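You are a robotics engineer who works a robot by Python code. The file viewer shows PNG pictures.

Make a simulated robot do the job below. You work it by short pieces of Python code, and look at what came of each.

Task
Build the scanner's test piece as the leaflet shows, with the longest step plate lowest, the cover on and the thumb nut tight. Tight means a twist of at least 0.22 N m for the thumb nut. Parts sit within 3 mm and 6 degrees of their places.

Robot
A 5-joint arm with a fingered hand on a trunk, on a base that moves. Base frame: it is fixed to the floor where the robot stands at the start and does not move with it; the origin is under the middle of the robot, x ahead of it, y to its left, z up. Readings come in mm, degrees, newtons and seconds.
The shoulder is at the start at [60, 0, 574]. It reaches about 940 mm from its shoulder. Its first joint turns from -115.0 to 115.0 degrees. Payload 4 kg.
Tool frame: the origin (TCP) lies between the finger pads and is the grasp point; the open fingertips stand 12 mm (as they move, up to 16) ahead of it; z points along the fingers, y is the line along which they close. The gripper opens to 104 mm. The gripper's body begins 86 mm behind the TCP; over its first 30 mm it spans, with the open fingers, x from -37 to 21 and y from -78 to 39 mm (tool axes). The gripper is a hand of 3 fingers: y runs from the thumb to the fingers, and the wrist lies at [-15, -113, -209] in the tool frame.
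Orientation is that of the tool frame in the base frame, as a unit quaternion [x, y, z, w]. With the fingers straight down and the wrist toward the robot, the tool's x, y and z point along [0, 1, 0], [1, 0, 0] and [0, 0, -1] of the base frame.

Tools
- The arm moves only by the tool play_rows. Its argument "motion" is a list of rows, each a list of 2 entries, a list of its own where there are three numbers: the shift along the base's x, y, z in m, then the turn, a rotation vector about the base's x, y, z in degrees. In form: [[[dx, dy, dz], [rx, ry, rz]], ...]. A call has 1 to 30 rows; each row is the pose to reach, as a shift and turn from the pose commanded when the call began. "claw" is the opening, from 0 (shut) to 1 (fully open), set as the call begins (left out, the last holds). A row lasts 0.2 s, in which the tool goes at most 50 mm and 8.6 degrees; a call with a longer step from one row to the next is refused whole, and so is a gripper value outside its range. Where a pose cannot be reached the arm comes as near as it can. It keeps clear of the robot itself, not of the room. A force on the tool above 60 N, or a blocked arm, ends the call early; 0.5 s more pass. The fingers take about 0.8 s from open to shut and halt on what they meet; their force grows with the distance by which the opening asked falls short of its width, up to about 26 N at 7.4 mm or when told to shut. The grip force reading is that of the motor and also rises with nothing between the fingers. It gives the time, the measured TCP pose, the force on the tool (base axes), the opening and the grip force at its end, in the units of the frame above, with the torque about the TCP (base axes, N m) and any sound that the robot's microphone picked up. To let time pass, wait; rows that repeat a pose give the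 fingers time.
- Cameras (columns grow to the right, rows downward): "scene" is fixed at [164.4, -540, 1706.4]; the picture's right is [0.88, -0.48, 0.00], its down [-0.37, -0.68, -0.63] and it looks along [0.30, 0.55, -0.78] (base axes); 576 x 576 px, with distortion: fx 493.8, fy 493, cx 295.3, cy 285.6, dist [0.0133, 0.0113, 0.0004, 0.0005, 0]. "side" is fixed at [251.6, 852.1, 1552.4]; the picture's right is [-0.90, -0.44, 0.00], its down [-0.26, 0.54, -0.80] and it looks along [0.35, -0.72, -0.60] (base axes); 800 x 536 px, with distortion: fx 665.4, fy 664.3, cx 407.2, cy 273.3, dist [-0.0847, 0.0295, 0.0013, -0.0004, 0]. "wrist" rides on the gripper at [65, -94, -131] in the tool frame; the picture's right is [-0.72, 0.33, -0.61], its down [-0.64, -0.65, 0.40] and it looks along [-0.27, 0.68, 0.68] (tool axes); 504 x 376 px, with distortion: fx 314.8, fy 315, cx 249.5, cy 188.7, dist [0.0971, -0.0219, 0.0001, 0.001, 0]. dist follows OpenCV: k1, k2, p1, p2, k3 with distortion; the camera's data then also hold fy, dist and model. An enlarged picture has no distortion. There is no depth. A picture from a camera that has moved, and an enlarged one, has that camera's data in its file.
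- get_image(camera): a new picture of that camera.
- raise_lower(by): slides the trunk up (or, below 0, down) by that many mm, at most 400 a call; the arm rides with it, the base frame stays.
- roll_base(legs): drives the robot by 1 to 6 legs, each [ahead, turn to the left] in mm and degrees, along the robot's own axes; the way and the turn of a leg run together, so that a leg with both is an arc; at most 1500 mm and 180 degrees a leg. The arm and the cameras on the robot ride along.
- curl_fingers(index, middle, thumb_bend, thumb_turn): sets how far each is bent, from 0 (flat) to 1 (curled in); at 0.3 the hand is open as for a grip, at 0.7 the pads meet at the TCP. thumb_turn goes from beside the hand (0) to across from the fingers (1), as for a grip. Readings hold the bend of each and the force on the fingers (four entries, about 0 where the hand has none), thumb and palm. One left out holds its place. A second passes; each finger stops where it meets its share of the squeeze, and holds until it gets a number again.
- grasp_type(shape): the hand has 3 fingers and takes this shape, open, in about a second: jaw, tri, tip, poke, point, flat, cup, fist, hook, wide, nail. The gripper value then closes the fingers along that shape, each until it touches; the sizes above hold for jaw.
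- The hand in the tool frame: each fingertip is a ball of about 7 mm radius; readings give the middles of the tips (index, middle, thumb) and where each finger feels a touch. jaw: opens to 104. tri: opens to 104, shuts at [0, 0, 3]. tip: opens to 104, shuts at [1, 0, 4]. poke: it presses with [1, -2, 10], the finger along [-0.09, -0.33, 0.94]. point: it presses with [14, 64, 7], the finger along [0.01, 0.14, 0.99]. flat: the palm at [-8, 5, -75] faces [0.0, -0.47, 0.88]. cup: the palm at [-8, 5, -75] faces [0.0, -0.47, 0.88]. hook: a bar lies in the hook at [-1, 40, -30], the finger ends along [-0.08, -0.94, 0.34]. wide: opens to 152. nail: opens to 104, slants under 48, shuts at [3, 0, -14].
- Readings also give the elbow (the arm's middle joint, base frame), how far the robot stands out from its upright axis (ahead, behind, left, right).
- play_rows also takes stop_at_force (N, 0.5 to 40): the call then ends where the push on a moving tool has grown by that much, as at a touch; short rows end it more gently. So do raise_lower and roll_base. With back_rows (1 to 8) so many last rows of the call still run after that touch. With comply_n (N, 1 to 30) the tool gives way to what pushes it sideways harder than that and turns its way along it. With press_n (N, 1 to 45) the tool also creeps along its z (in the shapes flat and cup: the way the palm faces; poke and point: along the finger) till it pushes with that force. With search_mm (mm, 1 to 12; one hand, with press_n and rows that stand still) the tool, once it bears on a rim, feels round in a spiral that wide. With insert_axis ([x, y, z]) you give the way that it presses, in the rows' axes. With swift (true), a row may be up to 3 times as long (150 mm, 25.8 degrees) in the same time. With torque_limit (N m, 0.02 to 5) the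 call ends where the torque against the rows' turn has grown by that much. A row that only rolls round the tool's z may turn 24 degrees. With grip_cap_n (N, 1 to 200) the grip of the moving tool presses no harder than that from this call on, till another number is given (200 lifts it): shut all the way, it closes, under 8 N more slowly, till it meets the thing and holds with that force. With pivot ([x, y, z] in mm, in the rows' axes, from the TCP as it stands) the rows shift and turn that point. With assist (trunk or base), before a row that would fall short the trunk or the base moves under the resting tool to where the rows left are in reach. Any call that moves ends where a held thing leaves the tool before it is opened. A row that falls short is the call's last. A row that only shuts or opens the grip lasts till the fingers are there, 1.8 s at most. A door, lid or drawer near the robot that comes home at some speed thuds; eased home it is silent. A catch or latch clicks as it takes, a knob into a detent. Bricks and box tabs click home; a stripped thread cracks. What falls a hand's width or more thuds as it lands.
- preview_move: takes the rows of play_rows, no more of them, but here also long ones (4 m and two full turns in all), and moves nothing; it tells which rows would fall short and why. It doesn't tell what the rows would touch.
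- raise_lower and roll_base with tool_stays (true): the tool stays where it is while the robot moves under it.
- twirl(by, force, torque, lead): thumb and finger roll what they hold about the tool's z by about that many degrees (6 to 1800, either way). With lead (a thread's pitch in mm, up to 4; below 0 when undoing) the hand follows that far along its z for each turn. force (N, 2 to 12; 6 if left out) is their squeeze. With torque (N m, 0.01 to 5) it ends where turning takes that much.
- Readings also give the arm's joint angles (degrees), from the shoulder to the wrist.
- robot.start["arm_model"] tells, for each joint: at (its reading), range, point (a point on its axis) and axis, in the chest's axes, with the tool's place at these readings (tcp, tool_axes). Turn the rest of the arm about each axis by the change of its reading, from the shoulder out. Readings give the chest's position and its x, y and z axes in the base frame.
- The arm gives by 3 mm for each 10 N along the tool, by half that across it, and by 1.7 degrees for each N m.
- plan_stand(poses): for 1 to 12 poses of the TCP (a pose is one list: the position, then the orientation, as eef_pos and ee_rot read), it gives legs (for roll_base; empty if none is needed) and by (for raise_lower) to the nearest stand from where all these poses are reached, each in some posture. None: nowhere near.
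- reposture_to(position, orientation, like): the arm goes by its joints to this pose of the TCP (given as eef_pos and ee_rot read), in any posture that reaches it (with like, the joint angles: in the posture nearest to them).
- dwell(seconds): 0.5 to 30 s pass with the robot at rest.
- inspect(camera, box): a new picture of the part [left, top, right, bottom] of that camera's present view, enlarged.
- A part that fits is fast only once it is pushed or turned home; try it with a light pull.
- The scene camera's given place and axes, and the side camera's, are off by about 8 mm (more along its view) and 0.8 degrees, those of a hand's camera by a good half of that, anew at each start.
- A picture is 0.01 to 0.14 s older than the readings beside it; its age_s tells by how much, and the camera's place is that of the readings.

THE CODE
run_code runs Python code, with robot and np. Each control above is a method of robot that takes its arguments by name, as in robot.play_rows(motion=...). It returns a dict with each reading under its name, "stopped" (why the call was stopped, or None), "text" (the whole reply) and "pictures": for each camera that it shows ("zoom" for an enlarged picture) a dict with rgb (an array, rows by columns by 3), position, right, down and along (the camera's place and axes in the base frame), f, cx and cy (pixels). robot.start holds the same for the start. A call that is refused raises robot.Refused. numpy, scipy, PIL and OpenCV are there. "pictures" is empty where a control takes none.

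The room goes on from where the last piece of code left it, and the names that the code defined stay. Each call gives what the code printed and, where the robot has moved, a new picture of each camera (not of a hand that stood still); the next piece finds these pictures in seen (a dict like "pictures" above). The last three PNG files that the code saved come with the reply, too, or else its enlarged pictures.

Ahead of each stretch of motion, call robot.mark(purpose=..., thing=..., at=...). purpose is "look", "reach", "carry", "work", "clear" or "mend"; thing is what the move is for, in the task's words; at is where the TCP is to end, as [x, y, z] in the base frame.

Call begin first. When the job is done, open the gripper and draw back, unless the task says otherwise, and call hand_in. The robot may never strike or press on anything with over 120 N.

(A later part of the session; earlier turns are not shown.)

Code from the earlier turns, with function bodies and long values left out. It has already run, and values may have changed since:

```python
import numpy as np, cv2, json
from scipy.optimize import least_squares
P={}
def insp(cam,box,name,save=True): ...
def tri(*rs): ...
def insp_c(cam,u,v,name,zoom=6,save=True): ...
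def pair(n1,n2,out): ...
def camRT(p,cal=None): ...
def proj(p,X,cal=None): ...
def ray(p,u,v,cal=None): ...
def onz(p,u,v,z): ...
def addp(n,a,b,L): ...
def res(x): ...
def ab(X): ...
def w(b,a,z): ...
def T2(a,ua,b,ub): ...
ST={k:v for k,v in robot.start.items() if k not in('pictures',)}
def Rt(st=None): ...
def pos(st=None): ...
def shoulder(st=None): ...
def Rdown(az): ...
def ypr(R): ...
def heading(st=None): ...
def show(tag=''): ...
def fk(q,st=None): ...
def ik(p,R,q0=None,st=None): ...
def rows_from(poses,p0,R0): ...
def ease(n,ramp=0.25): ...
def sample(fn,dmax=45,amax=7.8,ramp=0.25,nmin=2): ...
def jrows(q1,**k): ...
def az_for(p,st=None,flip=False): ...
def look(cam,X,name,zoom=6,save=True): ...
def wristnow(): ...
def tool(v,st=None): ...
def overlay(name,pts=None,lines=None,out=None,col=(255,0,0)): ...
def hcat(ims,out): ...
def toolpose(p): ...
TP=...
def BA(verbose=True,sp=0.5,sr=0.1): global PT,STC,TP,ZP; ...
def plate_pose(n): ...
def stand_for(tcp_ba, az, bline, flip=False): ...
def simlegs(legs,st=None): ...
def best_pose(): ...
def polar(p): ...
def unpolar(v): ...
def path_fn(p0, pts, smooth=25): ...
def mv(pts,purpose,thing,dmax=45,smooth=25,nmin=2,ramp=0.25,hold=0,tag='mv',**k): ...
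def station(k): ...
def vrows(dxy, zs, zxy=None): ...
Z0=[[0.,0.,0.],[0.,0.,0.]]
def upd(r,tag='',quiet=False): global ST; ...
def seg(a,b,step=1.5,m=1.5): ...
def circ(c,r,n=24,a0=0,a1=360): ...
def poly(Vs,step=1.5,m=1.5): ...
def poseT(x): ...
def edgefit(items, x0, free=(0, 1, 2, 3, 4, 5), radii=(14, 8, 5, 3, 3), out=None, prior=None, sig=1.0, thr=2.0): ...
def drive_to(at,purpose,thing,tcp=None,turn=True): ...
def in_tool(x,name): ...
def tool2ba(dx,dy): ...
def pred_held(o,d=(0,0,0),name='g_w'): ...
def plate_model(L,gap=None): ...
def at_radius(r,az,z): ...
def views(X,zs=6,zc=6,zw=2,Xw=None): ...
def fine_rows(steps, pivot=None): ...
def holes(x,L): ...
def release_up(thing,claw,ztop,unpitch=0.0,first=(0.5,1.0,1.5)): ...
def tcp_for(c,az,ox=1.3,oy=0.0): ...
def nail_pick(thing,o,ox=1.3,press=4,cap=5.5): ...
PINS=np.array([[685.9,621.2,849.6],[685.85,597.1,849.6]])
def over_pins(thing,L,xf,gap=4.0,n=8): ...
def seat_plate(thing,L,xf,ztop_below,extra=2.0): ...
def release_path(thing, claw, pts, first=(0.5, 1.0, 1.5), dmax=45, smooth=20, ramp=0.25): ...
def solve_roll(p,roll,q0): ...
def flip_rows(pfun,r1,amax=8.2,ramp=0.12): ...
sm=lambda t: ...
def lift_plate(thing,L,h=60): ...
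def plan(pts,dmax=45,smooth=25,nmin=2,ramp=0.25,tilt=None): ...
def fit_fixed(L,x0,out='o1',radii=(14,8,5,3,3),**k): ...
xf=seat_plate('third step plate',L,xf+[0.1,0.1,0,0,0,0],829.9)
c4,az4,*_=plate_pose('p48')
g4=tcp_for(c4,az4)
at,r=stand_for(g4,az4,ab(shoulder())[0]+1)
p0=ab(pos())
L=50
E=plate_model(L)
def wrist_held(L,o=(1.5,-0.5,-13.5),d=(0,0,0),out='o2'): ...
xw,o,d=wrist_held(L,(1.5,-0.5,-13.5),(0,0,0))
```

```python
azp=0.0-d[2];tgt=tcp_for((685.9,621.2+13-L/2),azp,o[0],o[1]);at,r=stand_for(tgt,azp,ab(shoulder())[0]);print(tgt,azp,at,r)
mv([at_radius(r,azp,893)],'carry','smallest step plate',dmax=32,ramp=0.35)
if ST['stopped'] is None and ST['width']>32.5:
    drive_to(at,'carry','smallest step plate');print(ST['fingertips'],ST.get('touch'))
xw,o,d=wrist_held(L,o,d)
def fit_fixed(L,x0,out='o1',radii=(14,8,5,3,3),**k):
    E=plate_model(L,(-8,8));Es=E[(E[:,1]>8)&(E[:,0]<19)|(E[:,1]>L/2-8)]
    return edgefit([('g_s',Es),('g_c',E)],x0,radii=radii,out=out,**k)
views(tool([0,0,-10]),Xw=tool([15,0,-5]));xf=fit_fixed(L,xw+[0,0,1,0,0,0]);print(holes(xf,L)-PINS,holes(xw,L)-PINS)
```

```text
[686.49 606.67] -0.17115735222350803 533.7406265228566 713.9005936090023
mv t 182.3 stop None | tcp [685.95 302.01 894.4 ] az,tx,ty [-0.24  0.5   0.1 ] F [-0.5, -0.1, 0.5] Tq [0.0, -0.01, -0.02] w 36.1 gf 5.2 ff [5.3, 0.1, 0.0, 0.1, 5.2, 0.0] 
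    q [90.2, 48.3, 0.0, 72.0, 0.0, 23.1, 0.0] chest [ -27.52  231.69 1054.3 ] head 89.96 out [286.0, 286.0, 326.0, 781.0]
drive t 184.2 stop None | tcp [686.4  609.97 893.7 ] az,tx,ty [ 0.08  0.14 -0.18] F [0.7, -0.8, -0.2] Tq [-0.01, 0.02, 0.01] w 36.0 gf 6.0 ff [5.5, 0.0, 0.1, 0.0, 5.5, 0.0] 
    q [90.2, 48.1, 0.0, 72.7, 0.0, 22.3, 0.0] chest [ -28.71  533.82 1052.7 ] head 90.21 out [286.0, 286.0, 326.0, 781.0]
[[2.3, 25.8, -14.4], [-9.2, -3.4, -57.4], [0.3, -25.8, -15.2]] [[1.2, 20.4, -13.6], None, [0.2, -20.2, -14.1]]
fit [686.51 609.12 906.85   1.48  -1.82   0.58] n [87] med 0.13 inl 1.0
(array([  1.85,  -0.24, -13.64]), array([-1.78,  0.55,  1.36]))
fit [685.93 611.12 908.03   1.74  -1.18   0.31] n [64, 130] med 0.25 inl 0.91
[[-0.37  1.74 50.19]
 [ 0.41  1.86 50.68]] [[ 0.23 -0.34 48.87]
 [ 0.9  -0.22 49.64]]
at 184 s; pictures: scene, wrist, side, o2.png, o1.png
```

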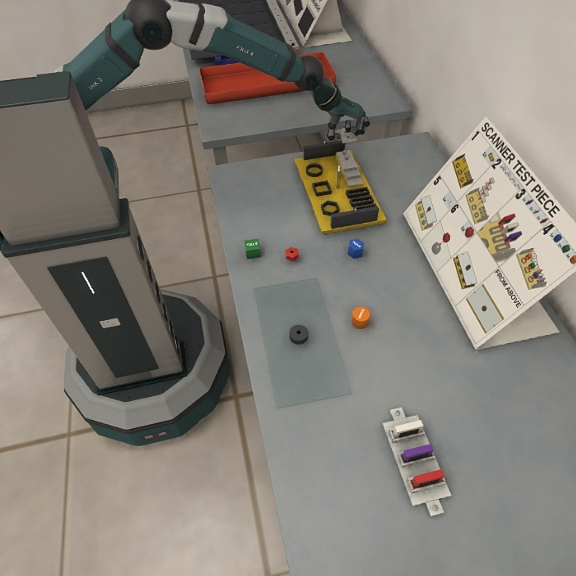

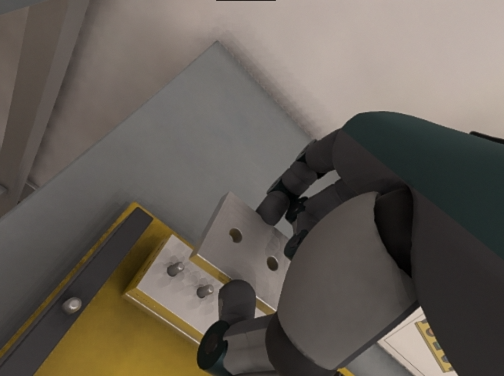

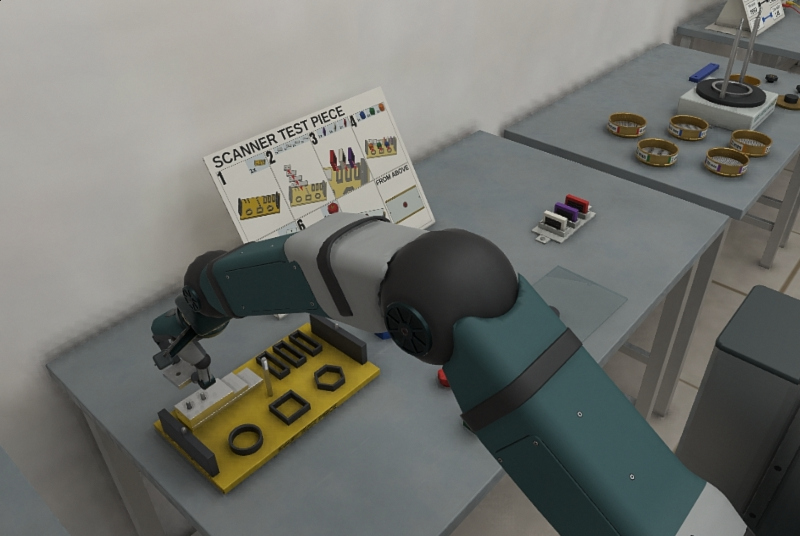

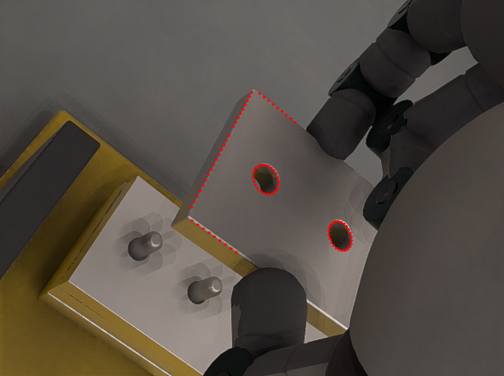

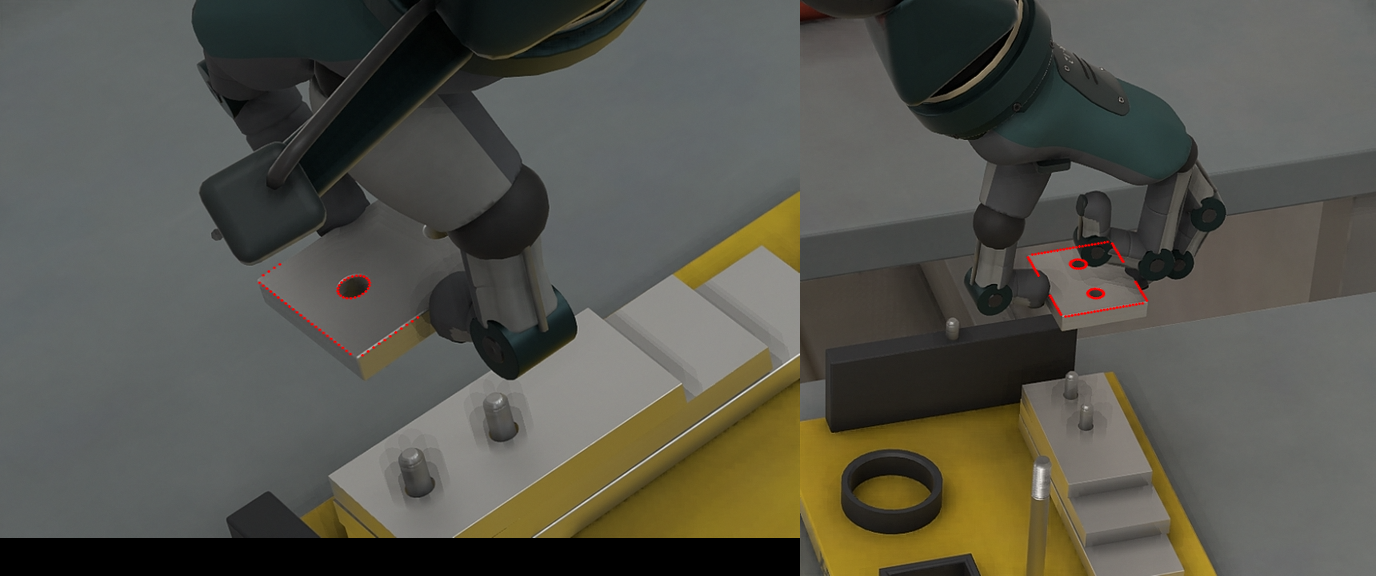

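```python
xf=over_pins('smallest step plate',L,xf,n=6)
```

```text
over t 185.8 stop None | tcp [686.35 604.78 846.7 ] az,tx,ty [ 0.08 -0.34 -0.12] F [-0.1, 1.3, -0.1] Tq [0.02, 0.0, -0.02] w 36.0 gf 5.6 ff [5.5, 0.0, 0.0, 0.1, 5.5, 0.1] 
    q [90.4, 52.0, 0.0, 73.8, 0.0, 16.9, -0.2] chest [ -28.71  532.26 1052.  ] head 90.21 out [286.0, 286.0, 326.0, 781.0]
[[2.3, 25.8, -14.4], [-9.2, -3.4, -57.4], [0.3, -25.8, -15.2]] [[0.5, 19.9, -13.1], None, [0.0, -19.7, -13.6]]
fit [685.91 607.21 861.69   2.05  -1.05  -0.1 ] n [59, 123] med 0.28 inl 0.91
[[-0.39 -2.15  3.87]
 [ 0.51 -2.03  4.31]]
at 186 s; pictures: scene, wrist, side, o1.png
```

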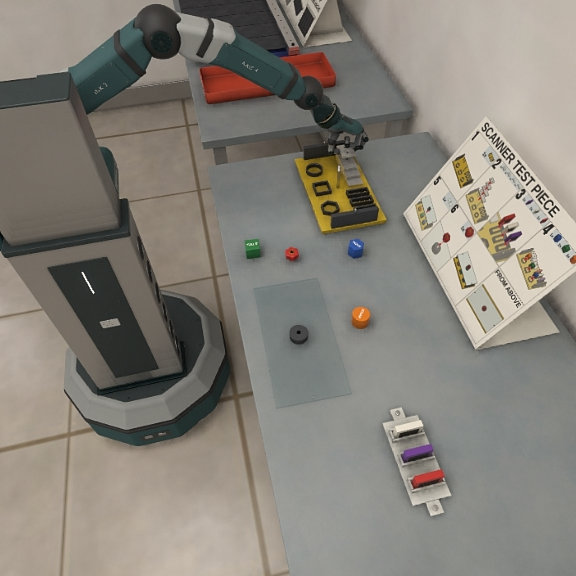

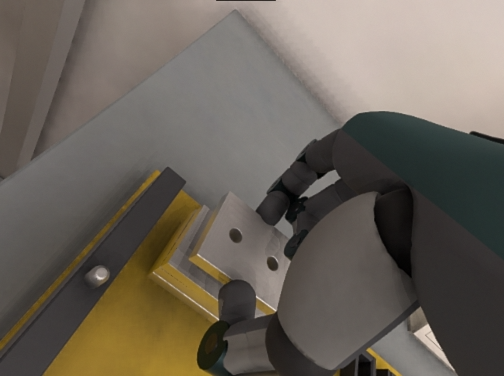

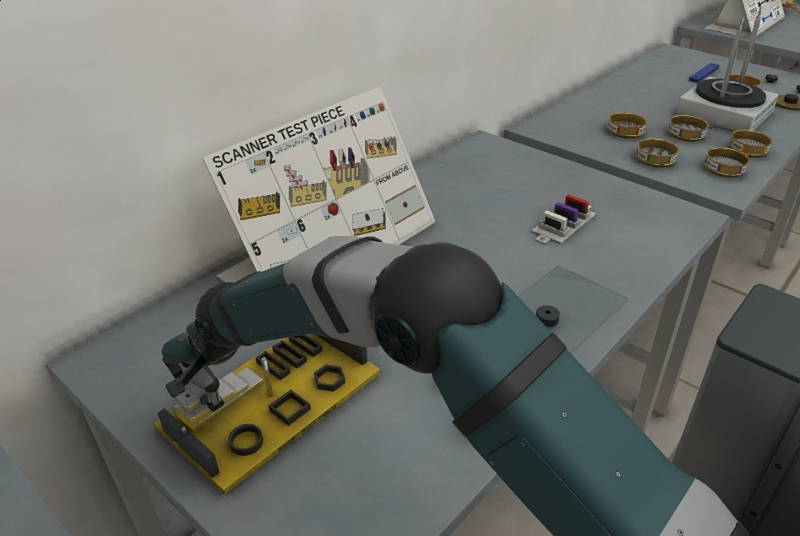

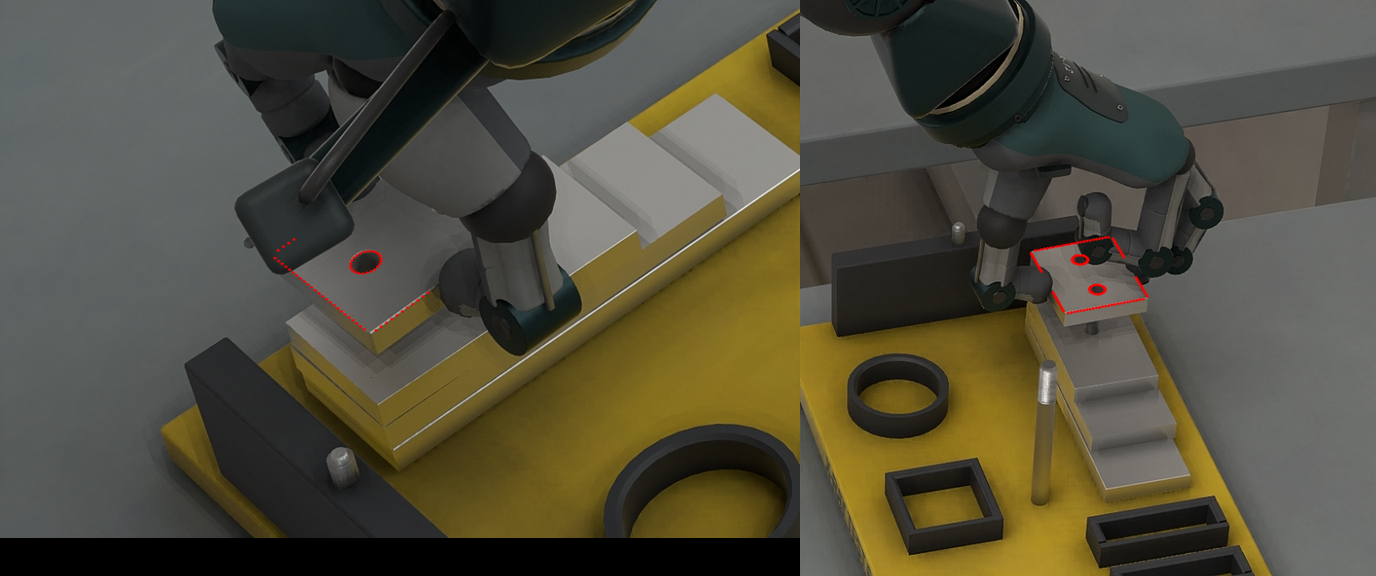

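```python
xf=seat_plate('smallest step plate',L,xf+[0.1,0.15,0,0,0,0],837.8)
hcat([P['g_w']['rgb']],'o2')
```

```text
seat t 188.2 stop None | tcp [686.08 607.29 831.4 ] az,tx,ty [ 0.08 -0.41 -0.03] F [-0.3, 0.7, 2.2] Tq [0.01, 0.03, -0.01] w 36.1 gf 5.7 ff [5.6, 0.1, 0.1, 0.0, 6.8, 0.1] 
    q [90.2, 53.7, 0.0, 73.6, 0.0, 15.3, 0.0] chest [ -29.03  532.28 1052.1 ] head 90.21 out [286.0, 286.0, 326.0, 781.0]
15.894799139095767 15.300000000000068 [[2.3, 25.8, -14.4], [-9.2, -3.4, -57.4], [0.3, -25.8, -15.2]] [[1.6, 20.1, -13.1], None, [-0.9, -20.3, -13.1]]
fit [686.19 609.11 845.48   2.07   0.84   0.07] n [53, 123] med 0.28 inl 0.82
[[ -0.16   0.01 -11.94]
 [  0.76   0.13 -12.29]]
at 188 s; pictures: scene, wrist, side, o1.png, o2.png
```

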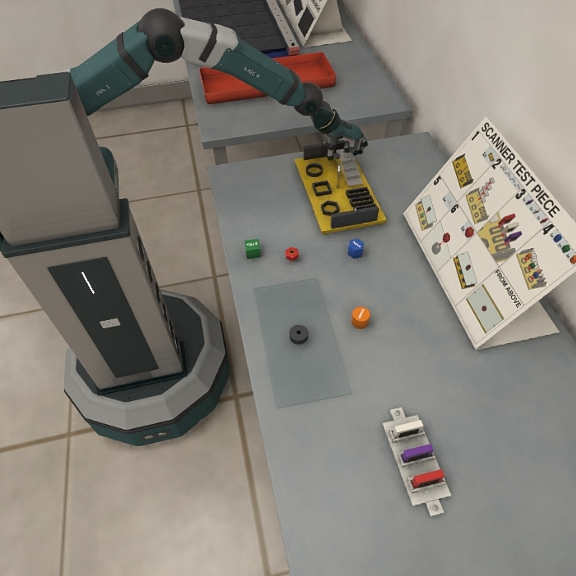

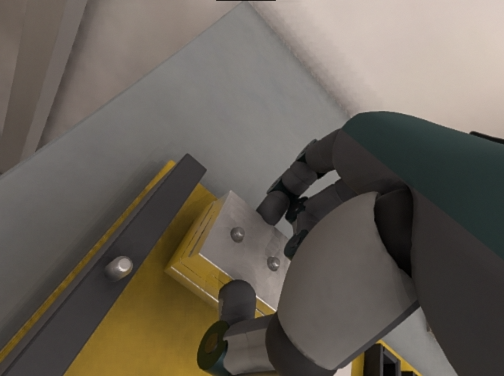

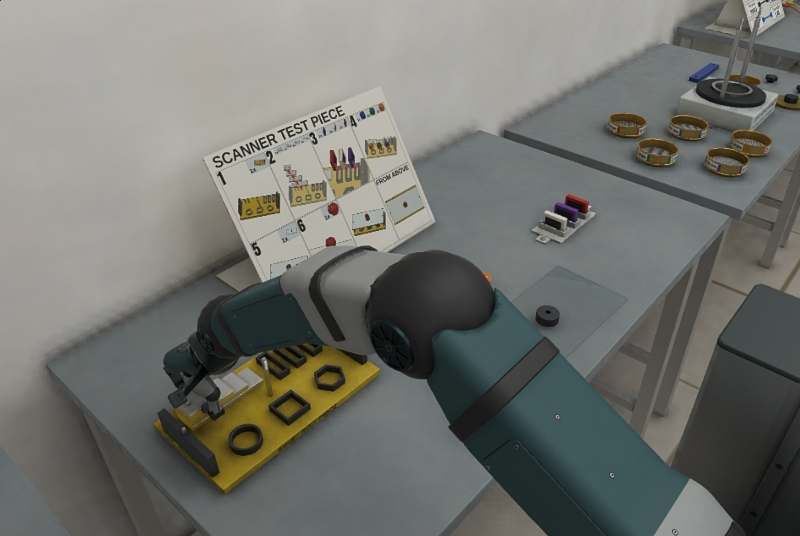

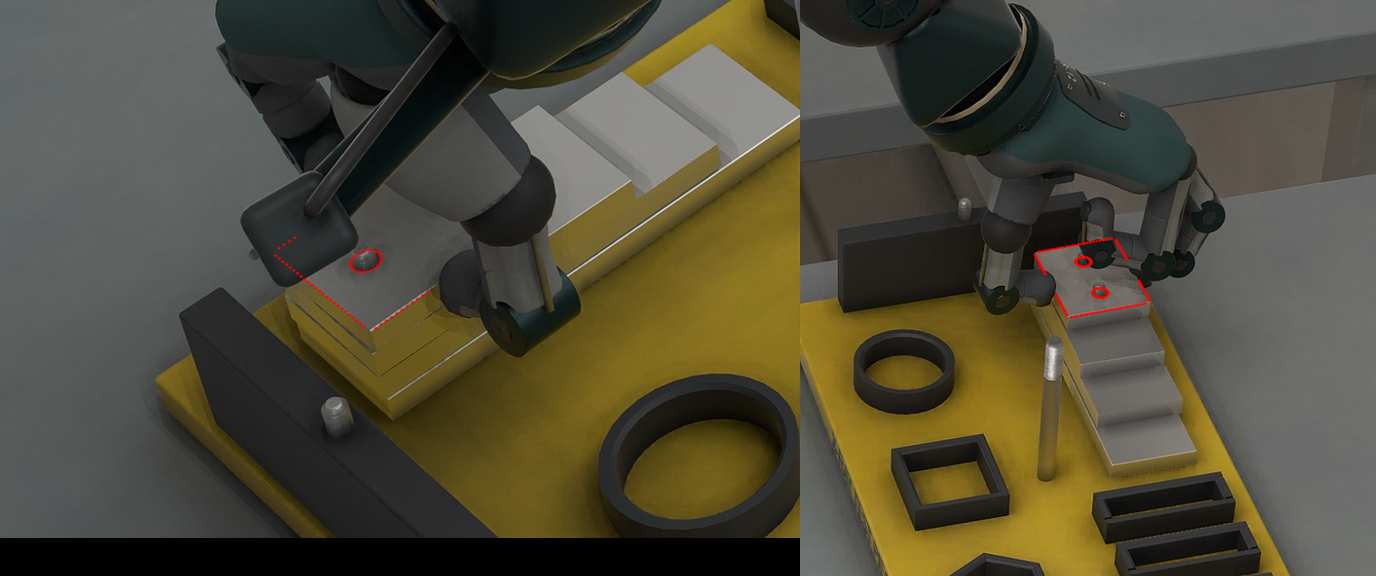

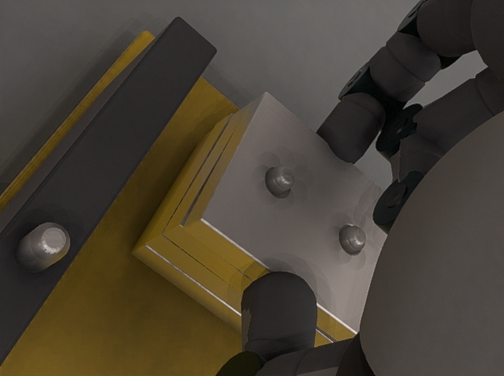

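```python
def rect(hb,ha,z=0,step=1.0,m=1.5): return poly([(-hb,-ha,z),(hb,-ha,z),(hb,ha,z),(-hb,ha,z)],step,m)
def vedge(b,a,z0,z1,step=1.0): return seg((b,a,z0),(b,a,z1),step,1.0)
print([T2('cards_s',a,'cards_c',b) for a,b in [((397,158),(429,343)),((412,147),(446,381)),((535,190),(280,424)),((521,202),(266,386))]])
print('slot',T2('sB',(336,164),'cA',(512,358)),T2('sB',(482,268),'cA',(382,380)),T2('sB',(543,226),'cA',(394,407)),T2('sB',(397,124),'cA',(524,385)))
def crop_zoom(name,X,half=110,k=4,lines=None,col=(255,0,0)):
    p=P[name];u,v=proj(p,X);l,t=int(u-half),int(v-half);im=np.pad(p['rgb'],((400,400),(400,400),(0,0)))[t+400:t+400+2*half,l+400:l+400+2*half]
    im=cv2.resize(im,None,fx=k,fy=k,interpolation=cv2.INTER_CUBIC);im=np.clip(255*(im/255.)**0.6,0,255).astype(np.uint8)
    for Ls in (lines or []):
        uv=(proj(p,np.array(Ls,float))-[l,t]+0.5)*k-0.5;cv2.polylines(im,[np.round(uv*16).astype(np.int32)],False,col,1,cv2.LINE_AA,4)
    return im
def rl(b,a,hb,ha,z,yaw=0):
    t,R=poseT([b,a,z,yaw,0,0]);return [t+R@np.array([i*hb,j*ha,0]) for i,j in[(-1,-1),(1,-1),(1,1),(-1,1),(-1,-1)]]
Ls=[rl(680,441.1,30,10,825.7),rl(680,441.1,26,6.5,813.7)]
hcat([crop_zoom('sB',w(680,441,820),120,3,Ls),crop_zoom('cB',w(680,441,820),90,4,Ls)],'o1')
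Ls=[rl(566.3,-218,25,5.5,840.5)]
hcat([crop_zoom('cards_s',w(566,-218,825),120,3,Ls),crop_zoom('cards_c',w(566,-218,830),120,3,Ls)],'o2')
```

```text
[(array([ 590.8, -257.4,  840.2]), np.float64(0.05)), (array([ 591.1, -268.4,  840.1]), np.float64(0.05)), (array([ 541.2, -268.6,  840.9]), np.float64(0.07)), (array([ 541.1, -258. ,  840.8]), np.float64(0.29))]
slot (array([710.2, 485.1, 825.1]), np.float64(0.24)) (array([650. , 484.9, 825.8]), np.float64(0.11)) (array([649.2, 465.2, 826.8]), np.float64(0.08)) (array([709. , 465.3, 826.3]), np.float64(0.19))
at 188 s; pictures: o1.png, o2.png
```

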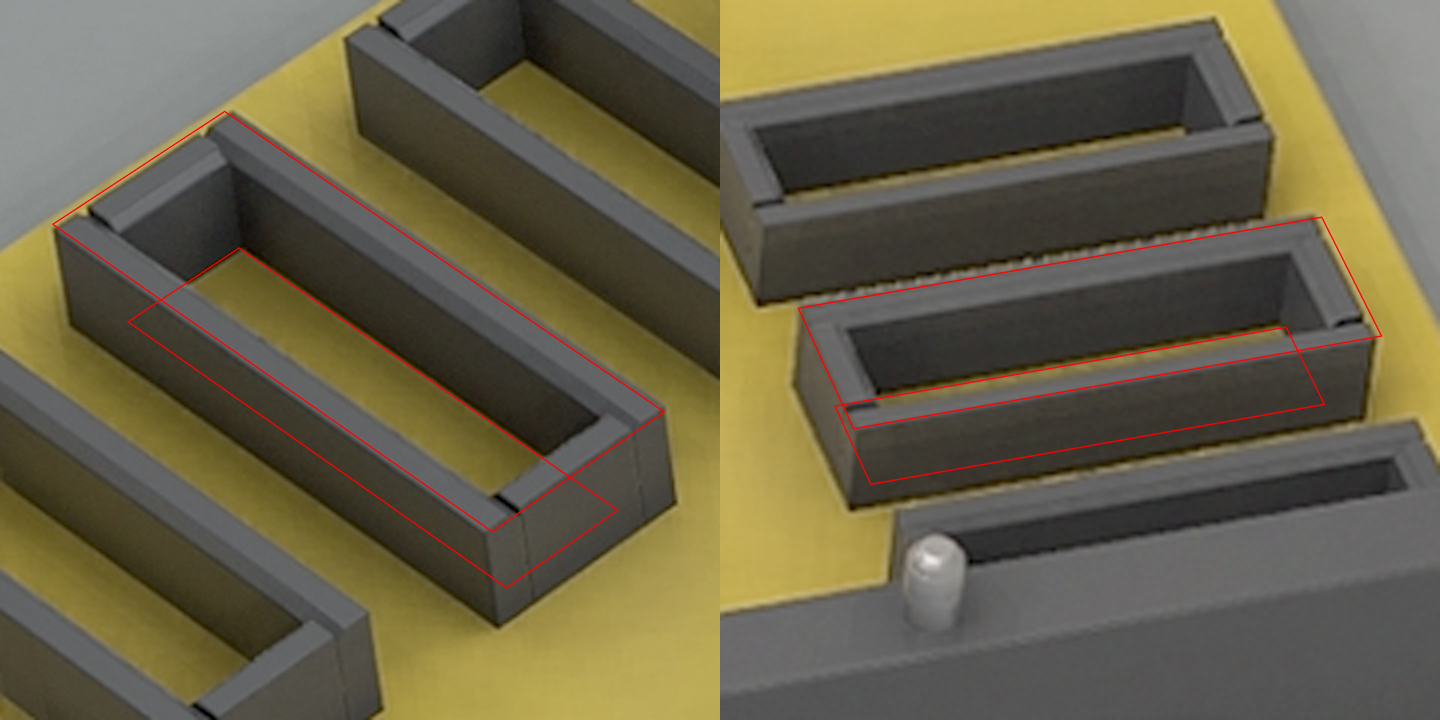

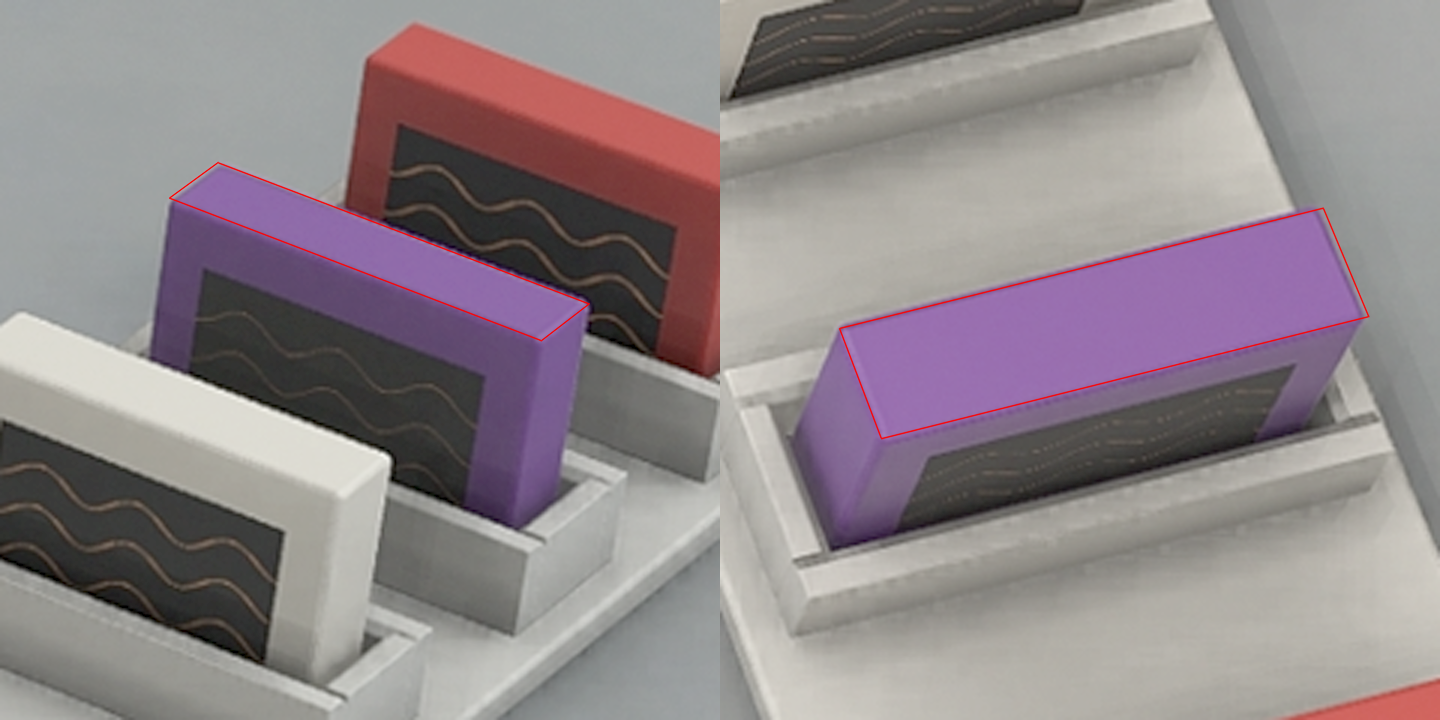

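```python
CARD={'red':np.array([566.1,-263.1]),'purple':np.array([566.1,-218.0]),'white':np.array([566.0,-173.0])}
SLOT={'red':np.array([679.8,475.2]),'white':np.array([679.8,441.2]),'purple':np.array([679.8,407.2])}
g=tcp_for(CARD['red'],0.1,0.6);at,r=stand_for(g,0.1,ab(shoulder())[0]);print(at,r)
p0=ab(pos())
release_path('smallest step plate',0.46,[(p0[0],p0[1],895),at_radius(r,0.1,895)],smooth=15)
views(w(686,600,840));xf=fit_fixed(50,xf,out='o2');print(holes(xf,50)-PINS)
drive_to(at+6,'reach','red card',tcp=(g[0],g[1],895))
upd(robot.grasp_type(shape='tip'),'tip')
mv([(g[0],g[1],862)],'reach','red card',dmax=15,ramp=0.35,claw=0.62,hold=1);print(ST['fingertips'])
views(w(g[0],g[1],845),Xw=tool([0,0,15]));pair('g_s','g_c','o1');hcat([P['g_w']['rgb']],'o3')
```

```text
-339.79909845048144 595.3735253047884
clear t 191.2 stop None | tcp [564.59 608.22 894.6 ] az,tx,ty [-0.08  0.09  0.07] F [-0.5, -0.4, -0.6] Tq [0.04, 0.0, 0.0] w 47.6 gf 0.1 ff [0.0, 0.0, 0.0, 0.0, 0.0, 0.0] 
    q [90.2, 30.2, 0.0, 104.8, 0.0, 8.0, 0.1] chest [ -28.83  532.33 1052.  ] head 90.21 out [286.0, 286.0, 326.0, 663.0]
fit [686.11 608.97 845.59   1.7    0.44  -0.07] n [63, 139] med 0.17 inl 0.94
[[ -0.13  -0.17 -11.92]
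 [  0.63  -0.06 -12.11]]
drive t 195.6 stop None | tcp [ 564.28 -260.58  893.2 ] az,tx,ty [-0.34  0.09  0.07] F [0.9, -0.5, 0.0] Tq [0.03, -0.02, -0.02] w 47.6 gf 0.0 ff [0.1, 0.1, 0.0, 0.1, 0.0, 0.0] 
    q [90.1, 30.3, 0.0, 104.8, 0.0, 8.1, 0.1] chest [ -28.85 -332.15 1053.5 ] head 89.81 out [286.0, 286.0, 326.0, 663.0]
tip t 196.5 stop None | tcp [ 565.12 -259.84  893.3 ] az,tx,ty [-0.34  0.09  0.07] F [1.0, -0.4, 0.3] Tq [-0.04, 0.02, 0.01] w 93.2 gf 0.1 ff [0.1, 0.0, 0.1, 0.0, 0.0, 0.0] 
    q [90.1, 30.3, 0.0, 104.8, 0.0, 8.1, 0.1] chest [ -28.11 -331.43 1053.6 ] head 89.83 out [286.0, 286.0, 326.0, 659.0]
mv t 198.8 stop None | tcp [ 564.25 -264.73  863.2 ] az,tx,ty [-0.75  0.09  0.07] F [0.3, 0.6, -0.5] Tq [-0.02, 0.01, 0.02] w 63.9 gf 0.2 ff [0.0, 0.1, 0.0, 0.1, 0.0, 0.0] 
    q [90.5, 33.8, 0.0, 105.3, 0.0, 4.1, 0.1] chest [ -28.11 -331.43 1053.6 ] head 89.83 out [286.0, 286.0, 326.0, 650.0]
[[0.3, 39.2, 3.8], [-9.4, -3.6, -47.5], [0.1, -40.2, 3.7]]
at 199 s; pictures: scene, wrist, side, o2.png, o1.png, o3.png
```

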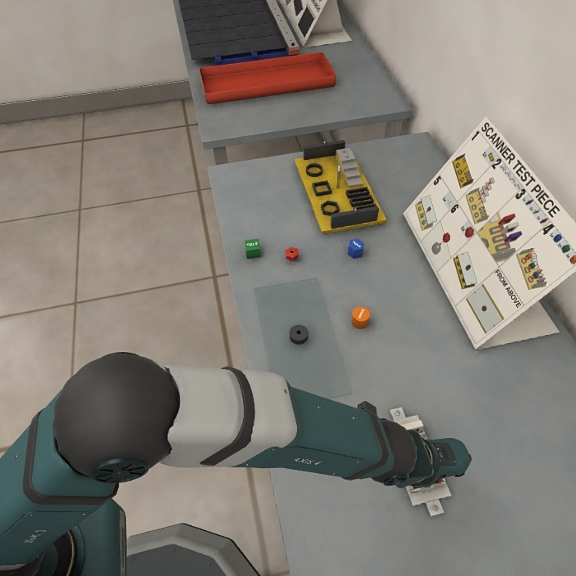

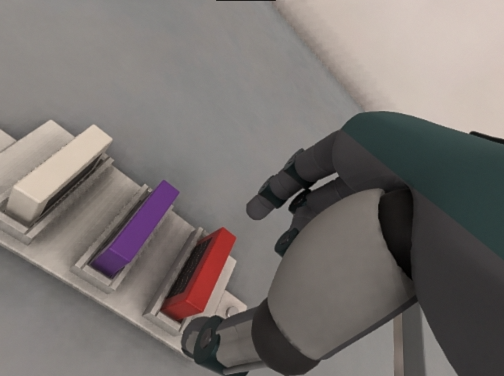

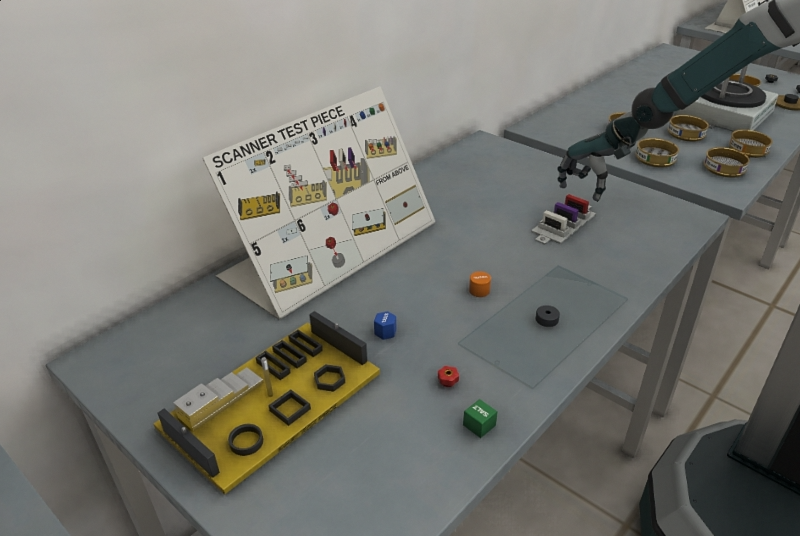

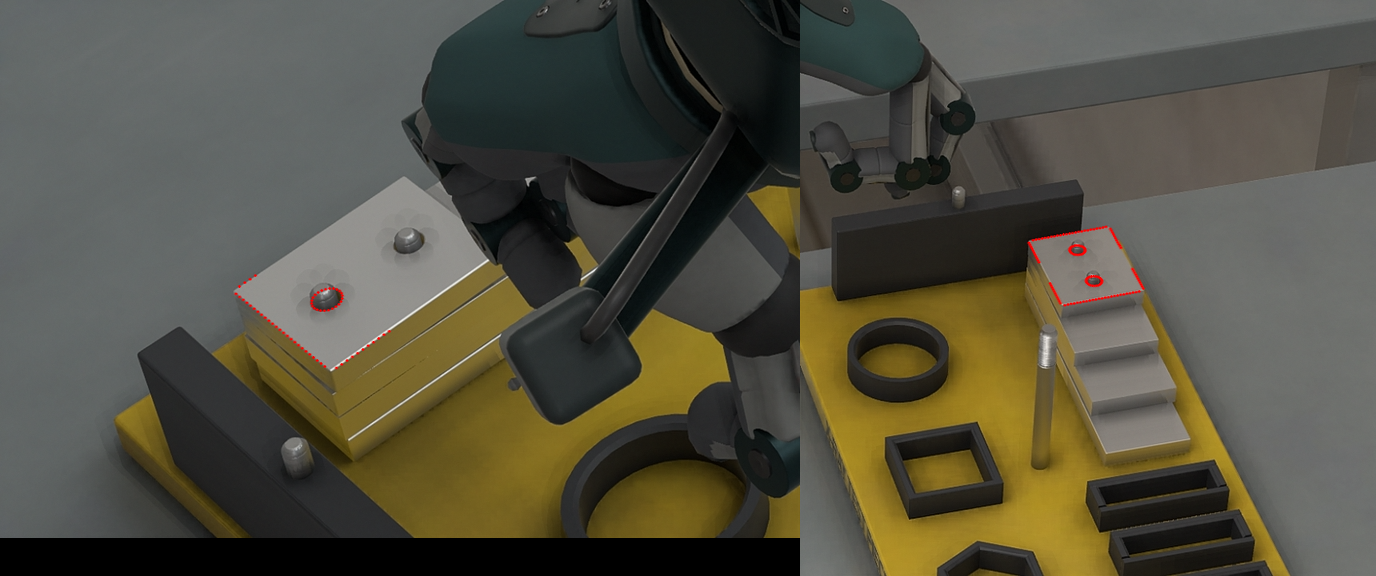

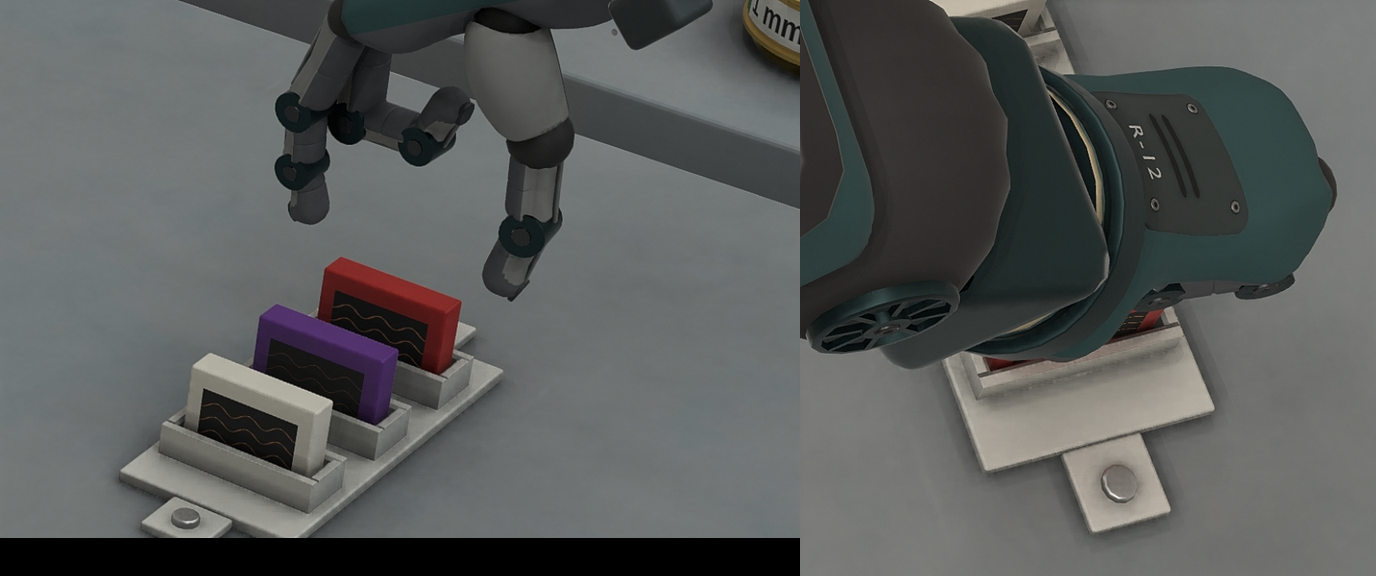

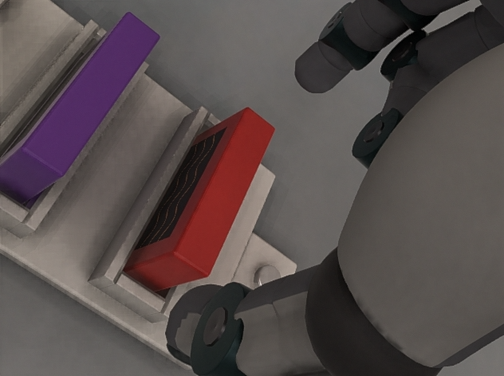

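```python
def prism_edges(name,x,V,h,zmin=None,sil=False,shr=0.25,step=1.0):
    # V: CCW top polygon (local b,a); top at z=0, bottom at -h; edges seen from the picture's camera
    t,R=poseT(x);cam=R.T@(camRT(P[name])[1]-t);V=[np.array(v,float) for v in V];n=len(V);E=[]
    vis=[];
    for i in range(n):
        e=V[(i+1)%n]-V[i];nr=np.array([e[1],-e[0]]);vis.append((cam[:2]-V[i])@nr>0)
    for i in range(n):
        a,b=V[i],V[(i+1)%n];e=b-a;nr=np.array([e[1],-e[0]])/np.linalg.norm(e)*shr
        if not(sil and vis[i]): E.append(seg(np.r_[a-nr,-shr],np.r_[b-nr,-shr],step,1.5))
        if vis[i]: E.append(seg(np.r_[a-nr,-h+shr],np.r_[b-nr,-h+shr],step,1.5))
        if (vis[i]!=vis[i-1]) or (not sil and vis[i]):
            e0=V[i]-V[i-1];n0=np.array([e0[1],-e0[0]])/np.linalg.norm(e0)*shr;q=a-(nr+n0)/(1+(nr@n0)/shr**2)
            E.append(seg(np.r_[q,0],np.r_[q,-h],step,1.5))
    E=np.concatenate(E);return E if zmin is None else E[E[:,2]>zmin]
CV=[(-25,-5.5),(25,-5.5),(25,5.5),(-25,5.5)]
x0=np.r_[CARD['red'],840.3,0,0,0]
xw=edgefit([('g_w',prism_edges('g_w',x0,CV,36,-18))],x0,free=(0,1,2,3),radii=(16,10,6,4,3),out='o2',prior=[3,3,1.5,1,1,1]);o,d=in_tool(xw,'g_w');print(o,d)
```

```text
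fit [ 560.61 -258.17  848.66    0.47    0.      0.  ] n [135] med 0.36 inl 0.88
[ 6.02 -5.74 13.57] [-0.12 -0.14  1.1 ]
at 199 s; pictures: o2.png
```

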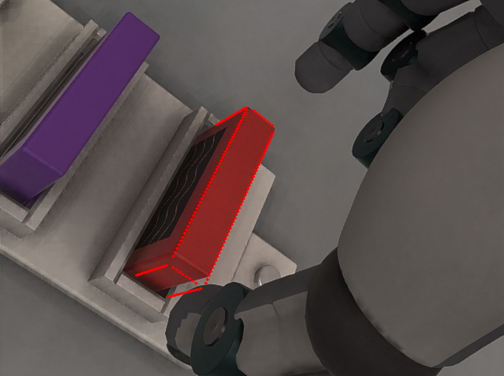

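```python
xw=edgefit([('g_w',prism_edges('g_w',x0,CV,36,-18))],x0,free=(0,1,3),radii=(7,5,3,3),out='o2');o,d=in_tool(xw,'g_w');print(o,d)
xp=np.r_[CARD['purple'],840.3,0,0,0];xp=edgefit([('g_w',prism_edges('g_w',xp,CV,36,-18))],xp,free=(0,1,3),radii=(7,5,3,3),out='o1')
print([ab(onz(P['g_w'],*u,840.3)) for u in[(249,107),(275,129),(208,278),(178,252)]],ab(toolpose(P['g_w'])[0]))
```

```text
fit [ 566.59 -261.26  840.3     0.79    0.      0.  ] n [159] med 0.5 inl 0.62
[ 2.98  0.29 21.9 ] [-0.12 -0.14  1.41]
fit [ 566.65 -217.16  840.3     0.29    0.      0.  ] n [119] med 0.4 inl 0.62
[array([ 591.2 , -256.24,  840.3 ]), array([ 590.9 , -267.06,  840.3 ]), array([ 541.72, -267.39,  840.3 ]), array([ 542.8 , -256.95,  840.3 ])] [ 566.32 -264.29  862.2 ]
at 199 s; pictures: o2.png, o1.png
```

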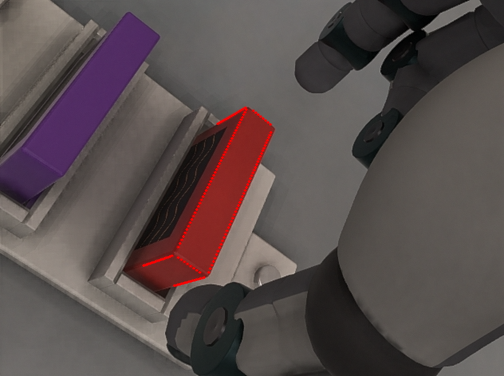

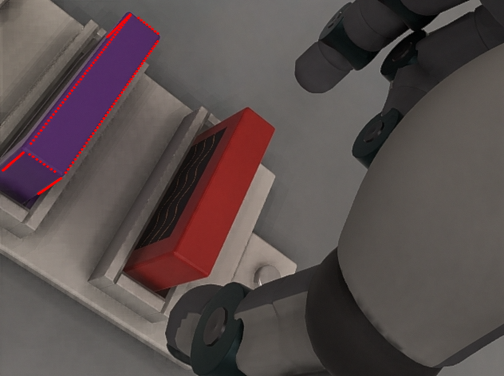

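```python
def tool_from(obs,zprior=0.8):
    p0,R0=best_pose()
    def f(x): return np.r_[np.concatenate([proj(P[n],p0+x+R0@TP[k])-uv for n,k,uv in obs]),x[2]/zprior]
    s=least_squares(f,np.zeros(3));print('tool true',ab(p0+s.x),'read',ab(p0),np.round(s.fun,1));return p0+s.x
tt=tool_from([('g_c','scr_bl',(311,104)),('g_c','scr_fl',(392,108)),('g_c','scr_br',(354.5,204.5)),('g_c','scr_fr',(435.5,207))])
print(Rt().T@(w(*CARD['red'],840.3)-tt))
```

```text
tool true [ 565.38 -265.46  862.66] read [ 565.29 -264.51  862.7 ] [-1.2 -0.1 -0.   0.2  1.  -0.2  0.1  0.  -0.1]
[ 2.34  0.72 22.36]
at 199 s; pictures: none, as the robot has not moved
```

```python
def tip_pick(thing,o,depth=8.0,cap=8,ox=0.3,oy=-0.4):
    p0=ab(best_pose()[0]);dxy=tool2ba(o[0]-ox,o[1]-oy);dz=-(o[2]+depth-3.7)
    fs=ease(max(4,int(-dz/5)),0.4);rows=fine_rows([(dxy[0]*min(1,3*f),dxy[1]*min(1,3*f),dz*f,0) for f in fs])
    robot.mark(purpose='reach',thing=thing,at=[float(v) for v in w(p0[0]+dxy[0],p0[1]+dxy[1],p0[2]+dz)])
    upd(robot.play_rows(motion=rows),'down')
    upd(robot.play_rows(motion=[Z0]*2,claw=0.0,grip_cap_n=cap),'close');print(ST['fingertips'],ST.get('touch'))
tip_pick('red card',np.array([2.4,0.5,22.2]))
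views(tool([0,0,10]),Xw=tool([0,0,10]));pair('g_s','g_w','o1')
```

```text
down t 200.1 stop None | tcp [ 567.34 -260.8   836.9 ] az,tx,ty [-0.66  0.09  0.07] F [-0.4, -0.1, -0.5] Tq [0.0, 0.03, 0.01] w 63.9 gf 0.1 ff [0.1, 0.1, 0.0, 0.0, 0.1, 0.0] 
    q [90.3, 36.9, 0.0, 105.0, 0.0, 1.2, 0.2] chest [ -28.11 -331.43 1053.6 ] head 89.83 out [286.0, 286.0, 326.0, 652.0]
close t 202.0 stop None | tcp [ 567.34 -260.8   837.  ] az,tx,ty [-0.66  0.09  0.07] F [-0.6, -0.5, 0.0] Tq [-0.01, -0.02, -0.01] w 44.0 gf 7.6 ff [8.0, 0.0, 0.1, 0.0, 8.0, 0.1] 
    q [90.3, 36.9, 0.0, 105.0, 0.0, 1.2, 0.2] chest [ -28.11 -331.43 1053.6 ] head 89.83 out [286.0, 286.0, 326.0, 647.0]
[[0.0, 28.8, 4.3], [-8.7, -4.3, -55.1], [-0.4, -30.8, 3.6]] [[0.8, 24.8, 3.7], None, [-0.5, -26.4, 2.7]]
at 202 s; pictures: scene, wrist, side, o1.png
```

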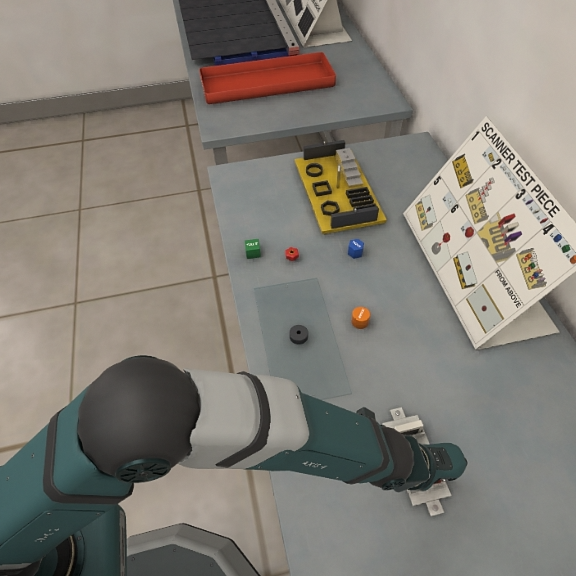

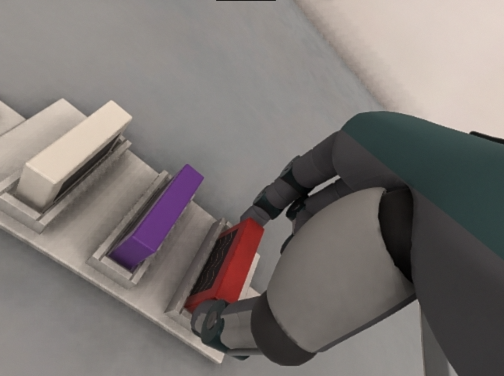

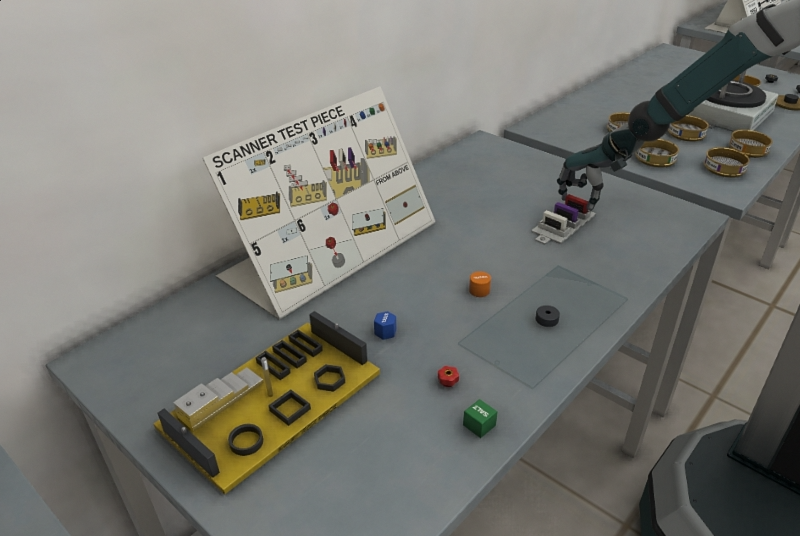

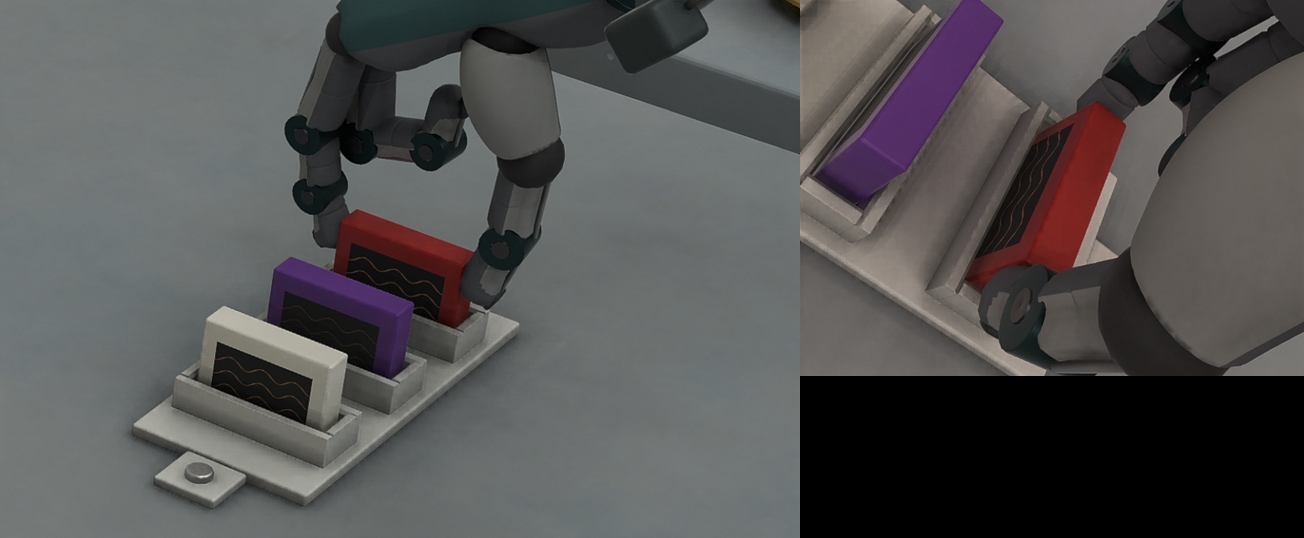

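```python
def carry_card(col,yaw_in):
    azp=-yaw_in;g=tcp_for(SLOT[col],azp,0.0,-0.8);at,r=stand_for(g,azp,ab(shoulder())[0]);p0=ab(pos())
    p_,R0=best_pose();pre=[(p_+[0,0,z],R0) for z in(2,6,12,20)]
    fn=path_fn(pre[-1][0],[w(p0[0],p0[1],895),w(*at_radius(r,azp,902))],22)
    ps=pre+[(p,R@fn(0)[1].T@R0) for p,R in sample(fn,dmax=32,ramp=0.2)[1:]]
    robot.mark(purpose='carry',thing=col+' card',at=[float(v) for v in ps[-1][0]])
    upd(robot.play_rows(motion=rows_from(ps,p_,R0)),'lift');print(ST['fingertips'],ST.get('touch'))
    if ST['stopped'] is None and ST['width']>40:
        drive_to(at,'carry',col+' card',tcp=(g[0],g[1],902));print(ST['fingertips'],ST.get('touch'))
carry_card('red',0.76)
views(tool([0,0,25]),Xw=tool([0,0,15]));pair('g_s','g_c','o1');hcat([P['g_w']['rgb']],'o2')
```

```text
lift t 204.5 stop None | tcp [ 680.01 -264.71  900.6 ] az,tx,ty [-0.75  0.41  0.02] F [0.1, 0.3, 0.3] Tq [0.02, 0.01, -0.03] w 44.0 gf 7.9 ff [7.9, 0.0, 0.0, 0.0, 7.9, 0.1] 
    q [90.6, 46.5, 0.0, 74.3, 0.0, 22.5, 0.0] chest [ -28.11 -331.43 1053.6 ] head 89.83 out [286.0, 286.0, 326.0, 760.0]
[[0.0, 28.8, 4.3], [-8.9, -2.9, -58.4], [-0.4, -30.8, 3.6]] [[-0.7, 23.9, 3.9], None, [0.2, -25.9, 3.0]]
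drive t 208.6 stop None | tcp [682.56 476.2  900.1 ] az,tx,ty [-0.82  0.23 -0.11] F [0.7, -0.3, -0.1] Tq [-0.02, -0.01, 0.01] w 44.6 gf 7.6 ff [7.5, 0.0, 0.0, 0.1, 7.5, 0.0] 
    q [90.6, 46.4, 0.0, 74.4, 0.0, 22.2, 0.0] chest [ -24.72  409.81 1053.1 ] head 89.73 out [286.0, 286.0, 326.0, 760.0]
[[0.1, 27.4, 3.6], [-8.9, -2.9, -58.4], [-0.4, -31.5, 2.5]] [[-0.3, 24.2, 4.1], None, [0.7, -26.5, 2.7]]
at 209 s; pictures: scene, wrist, side, o1.png, o2.png
```

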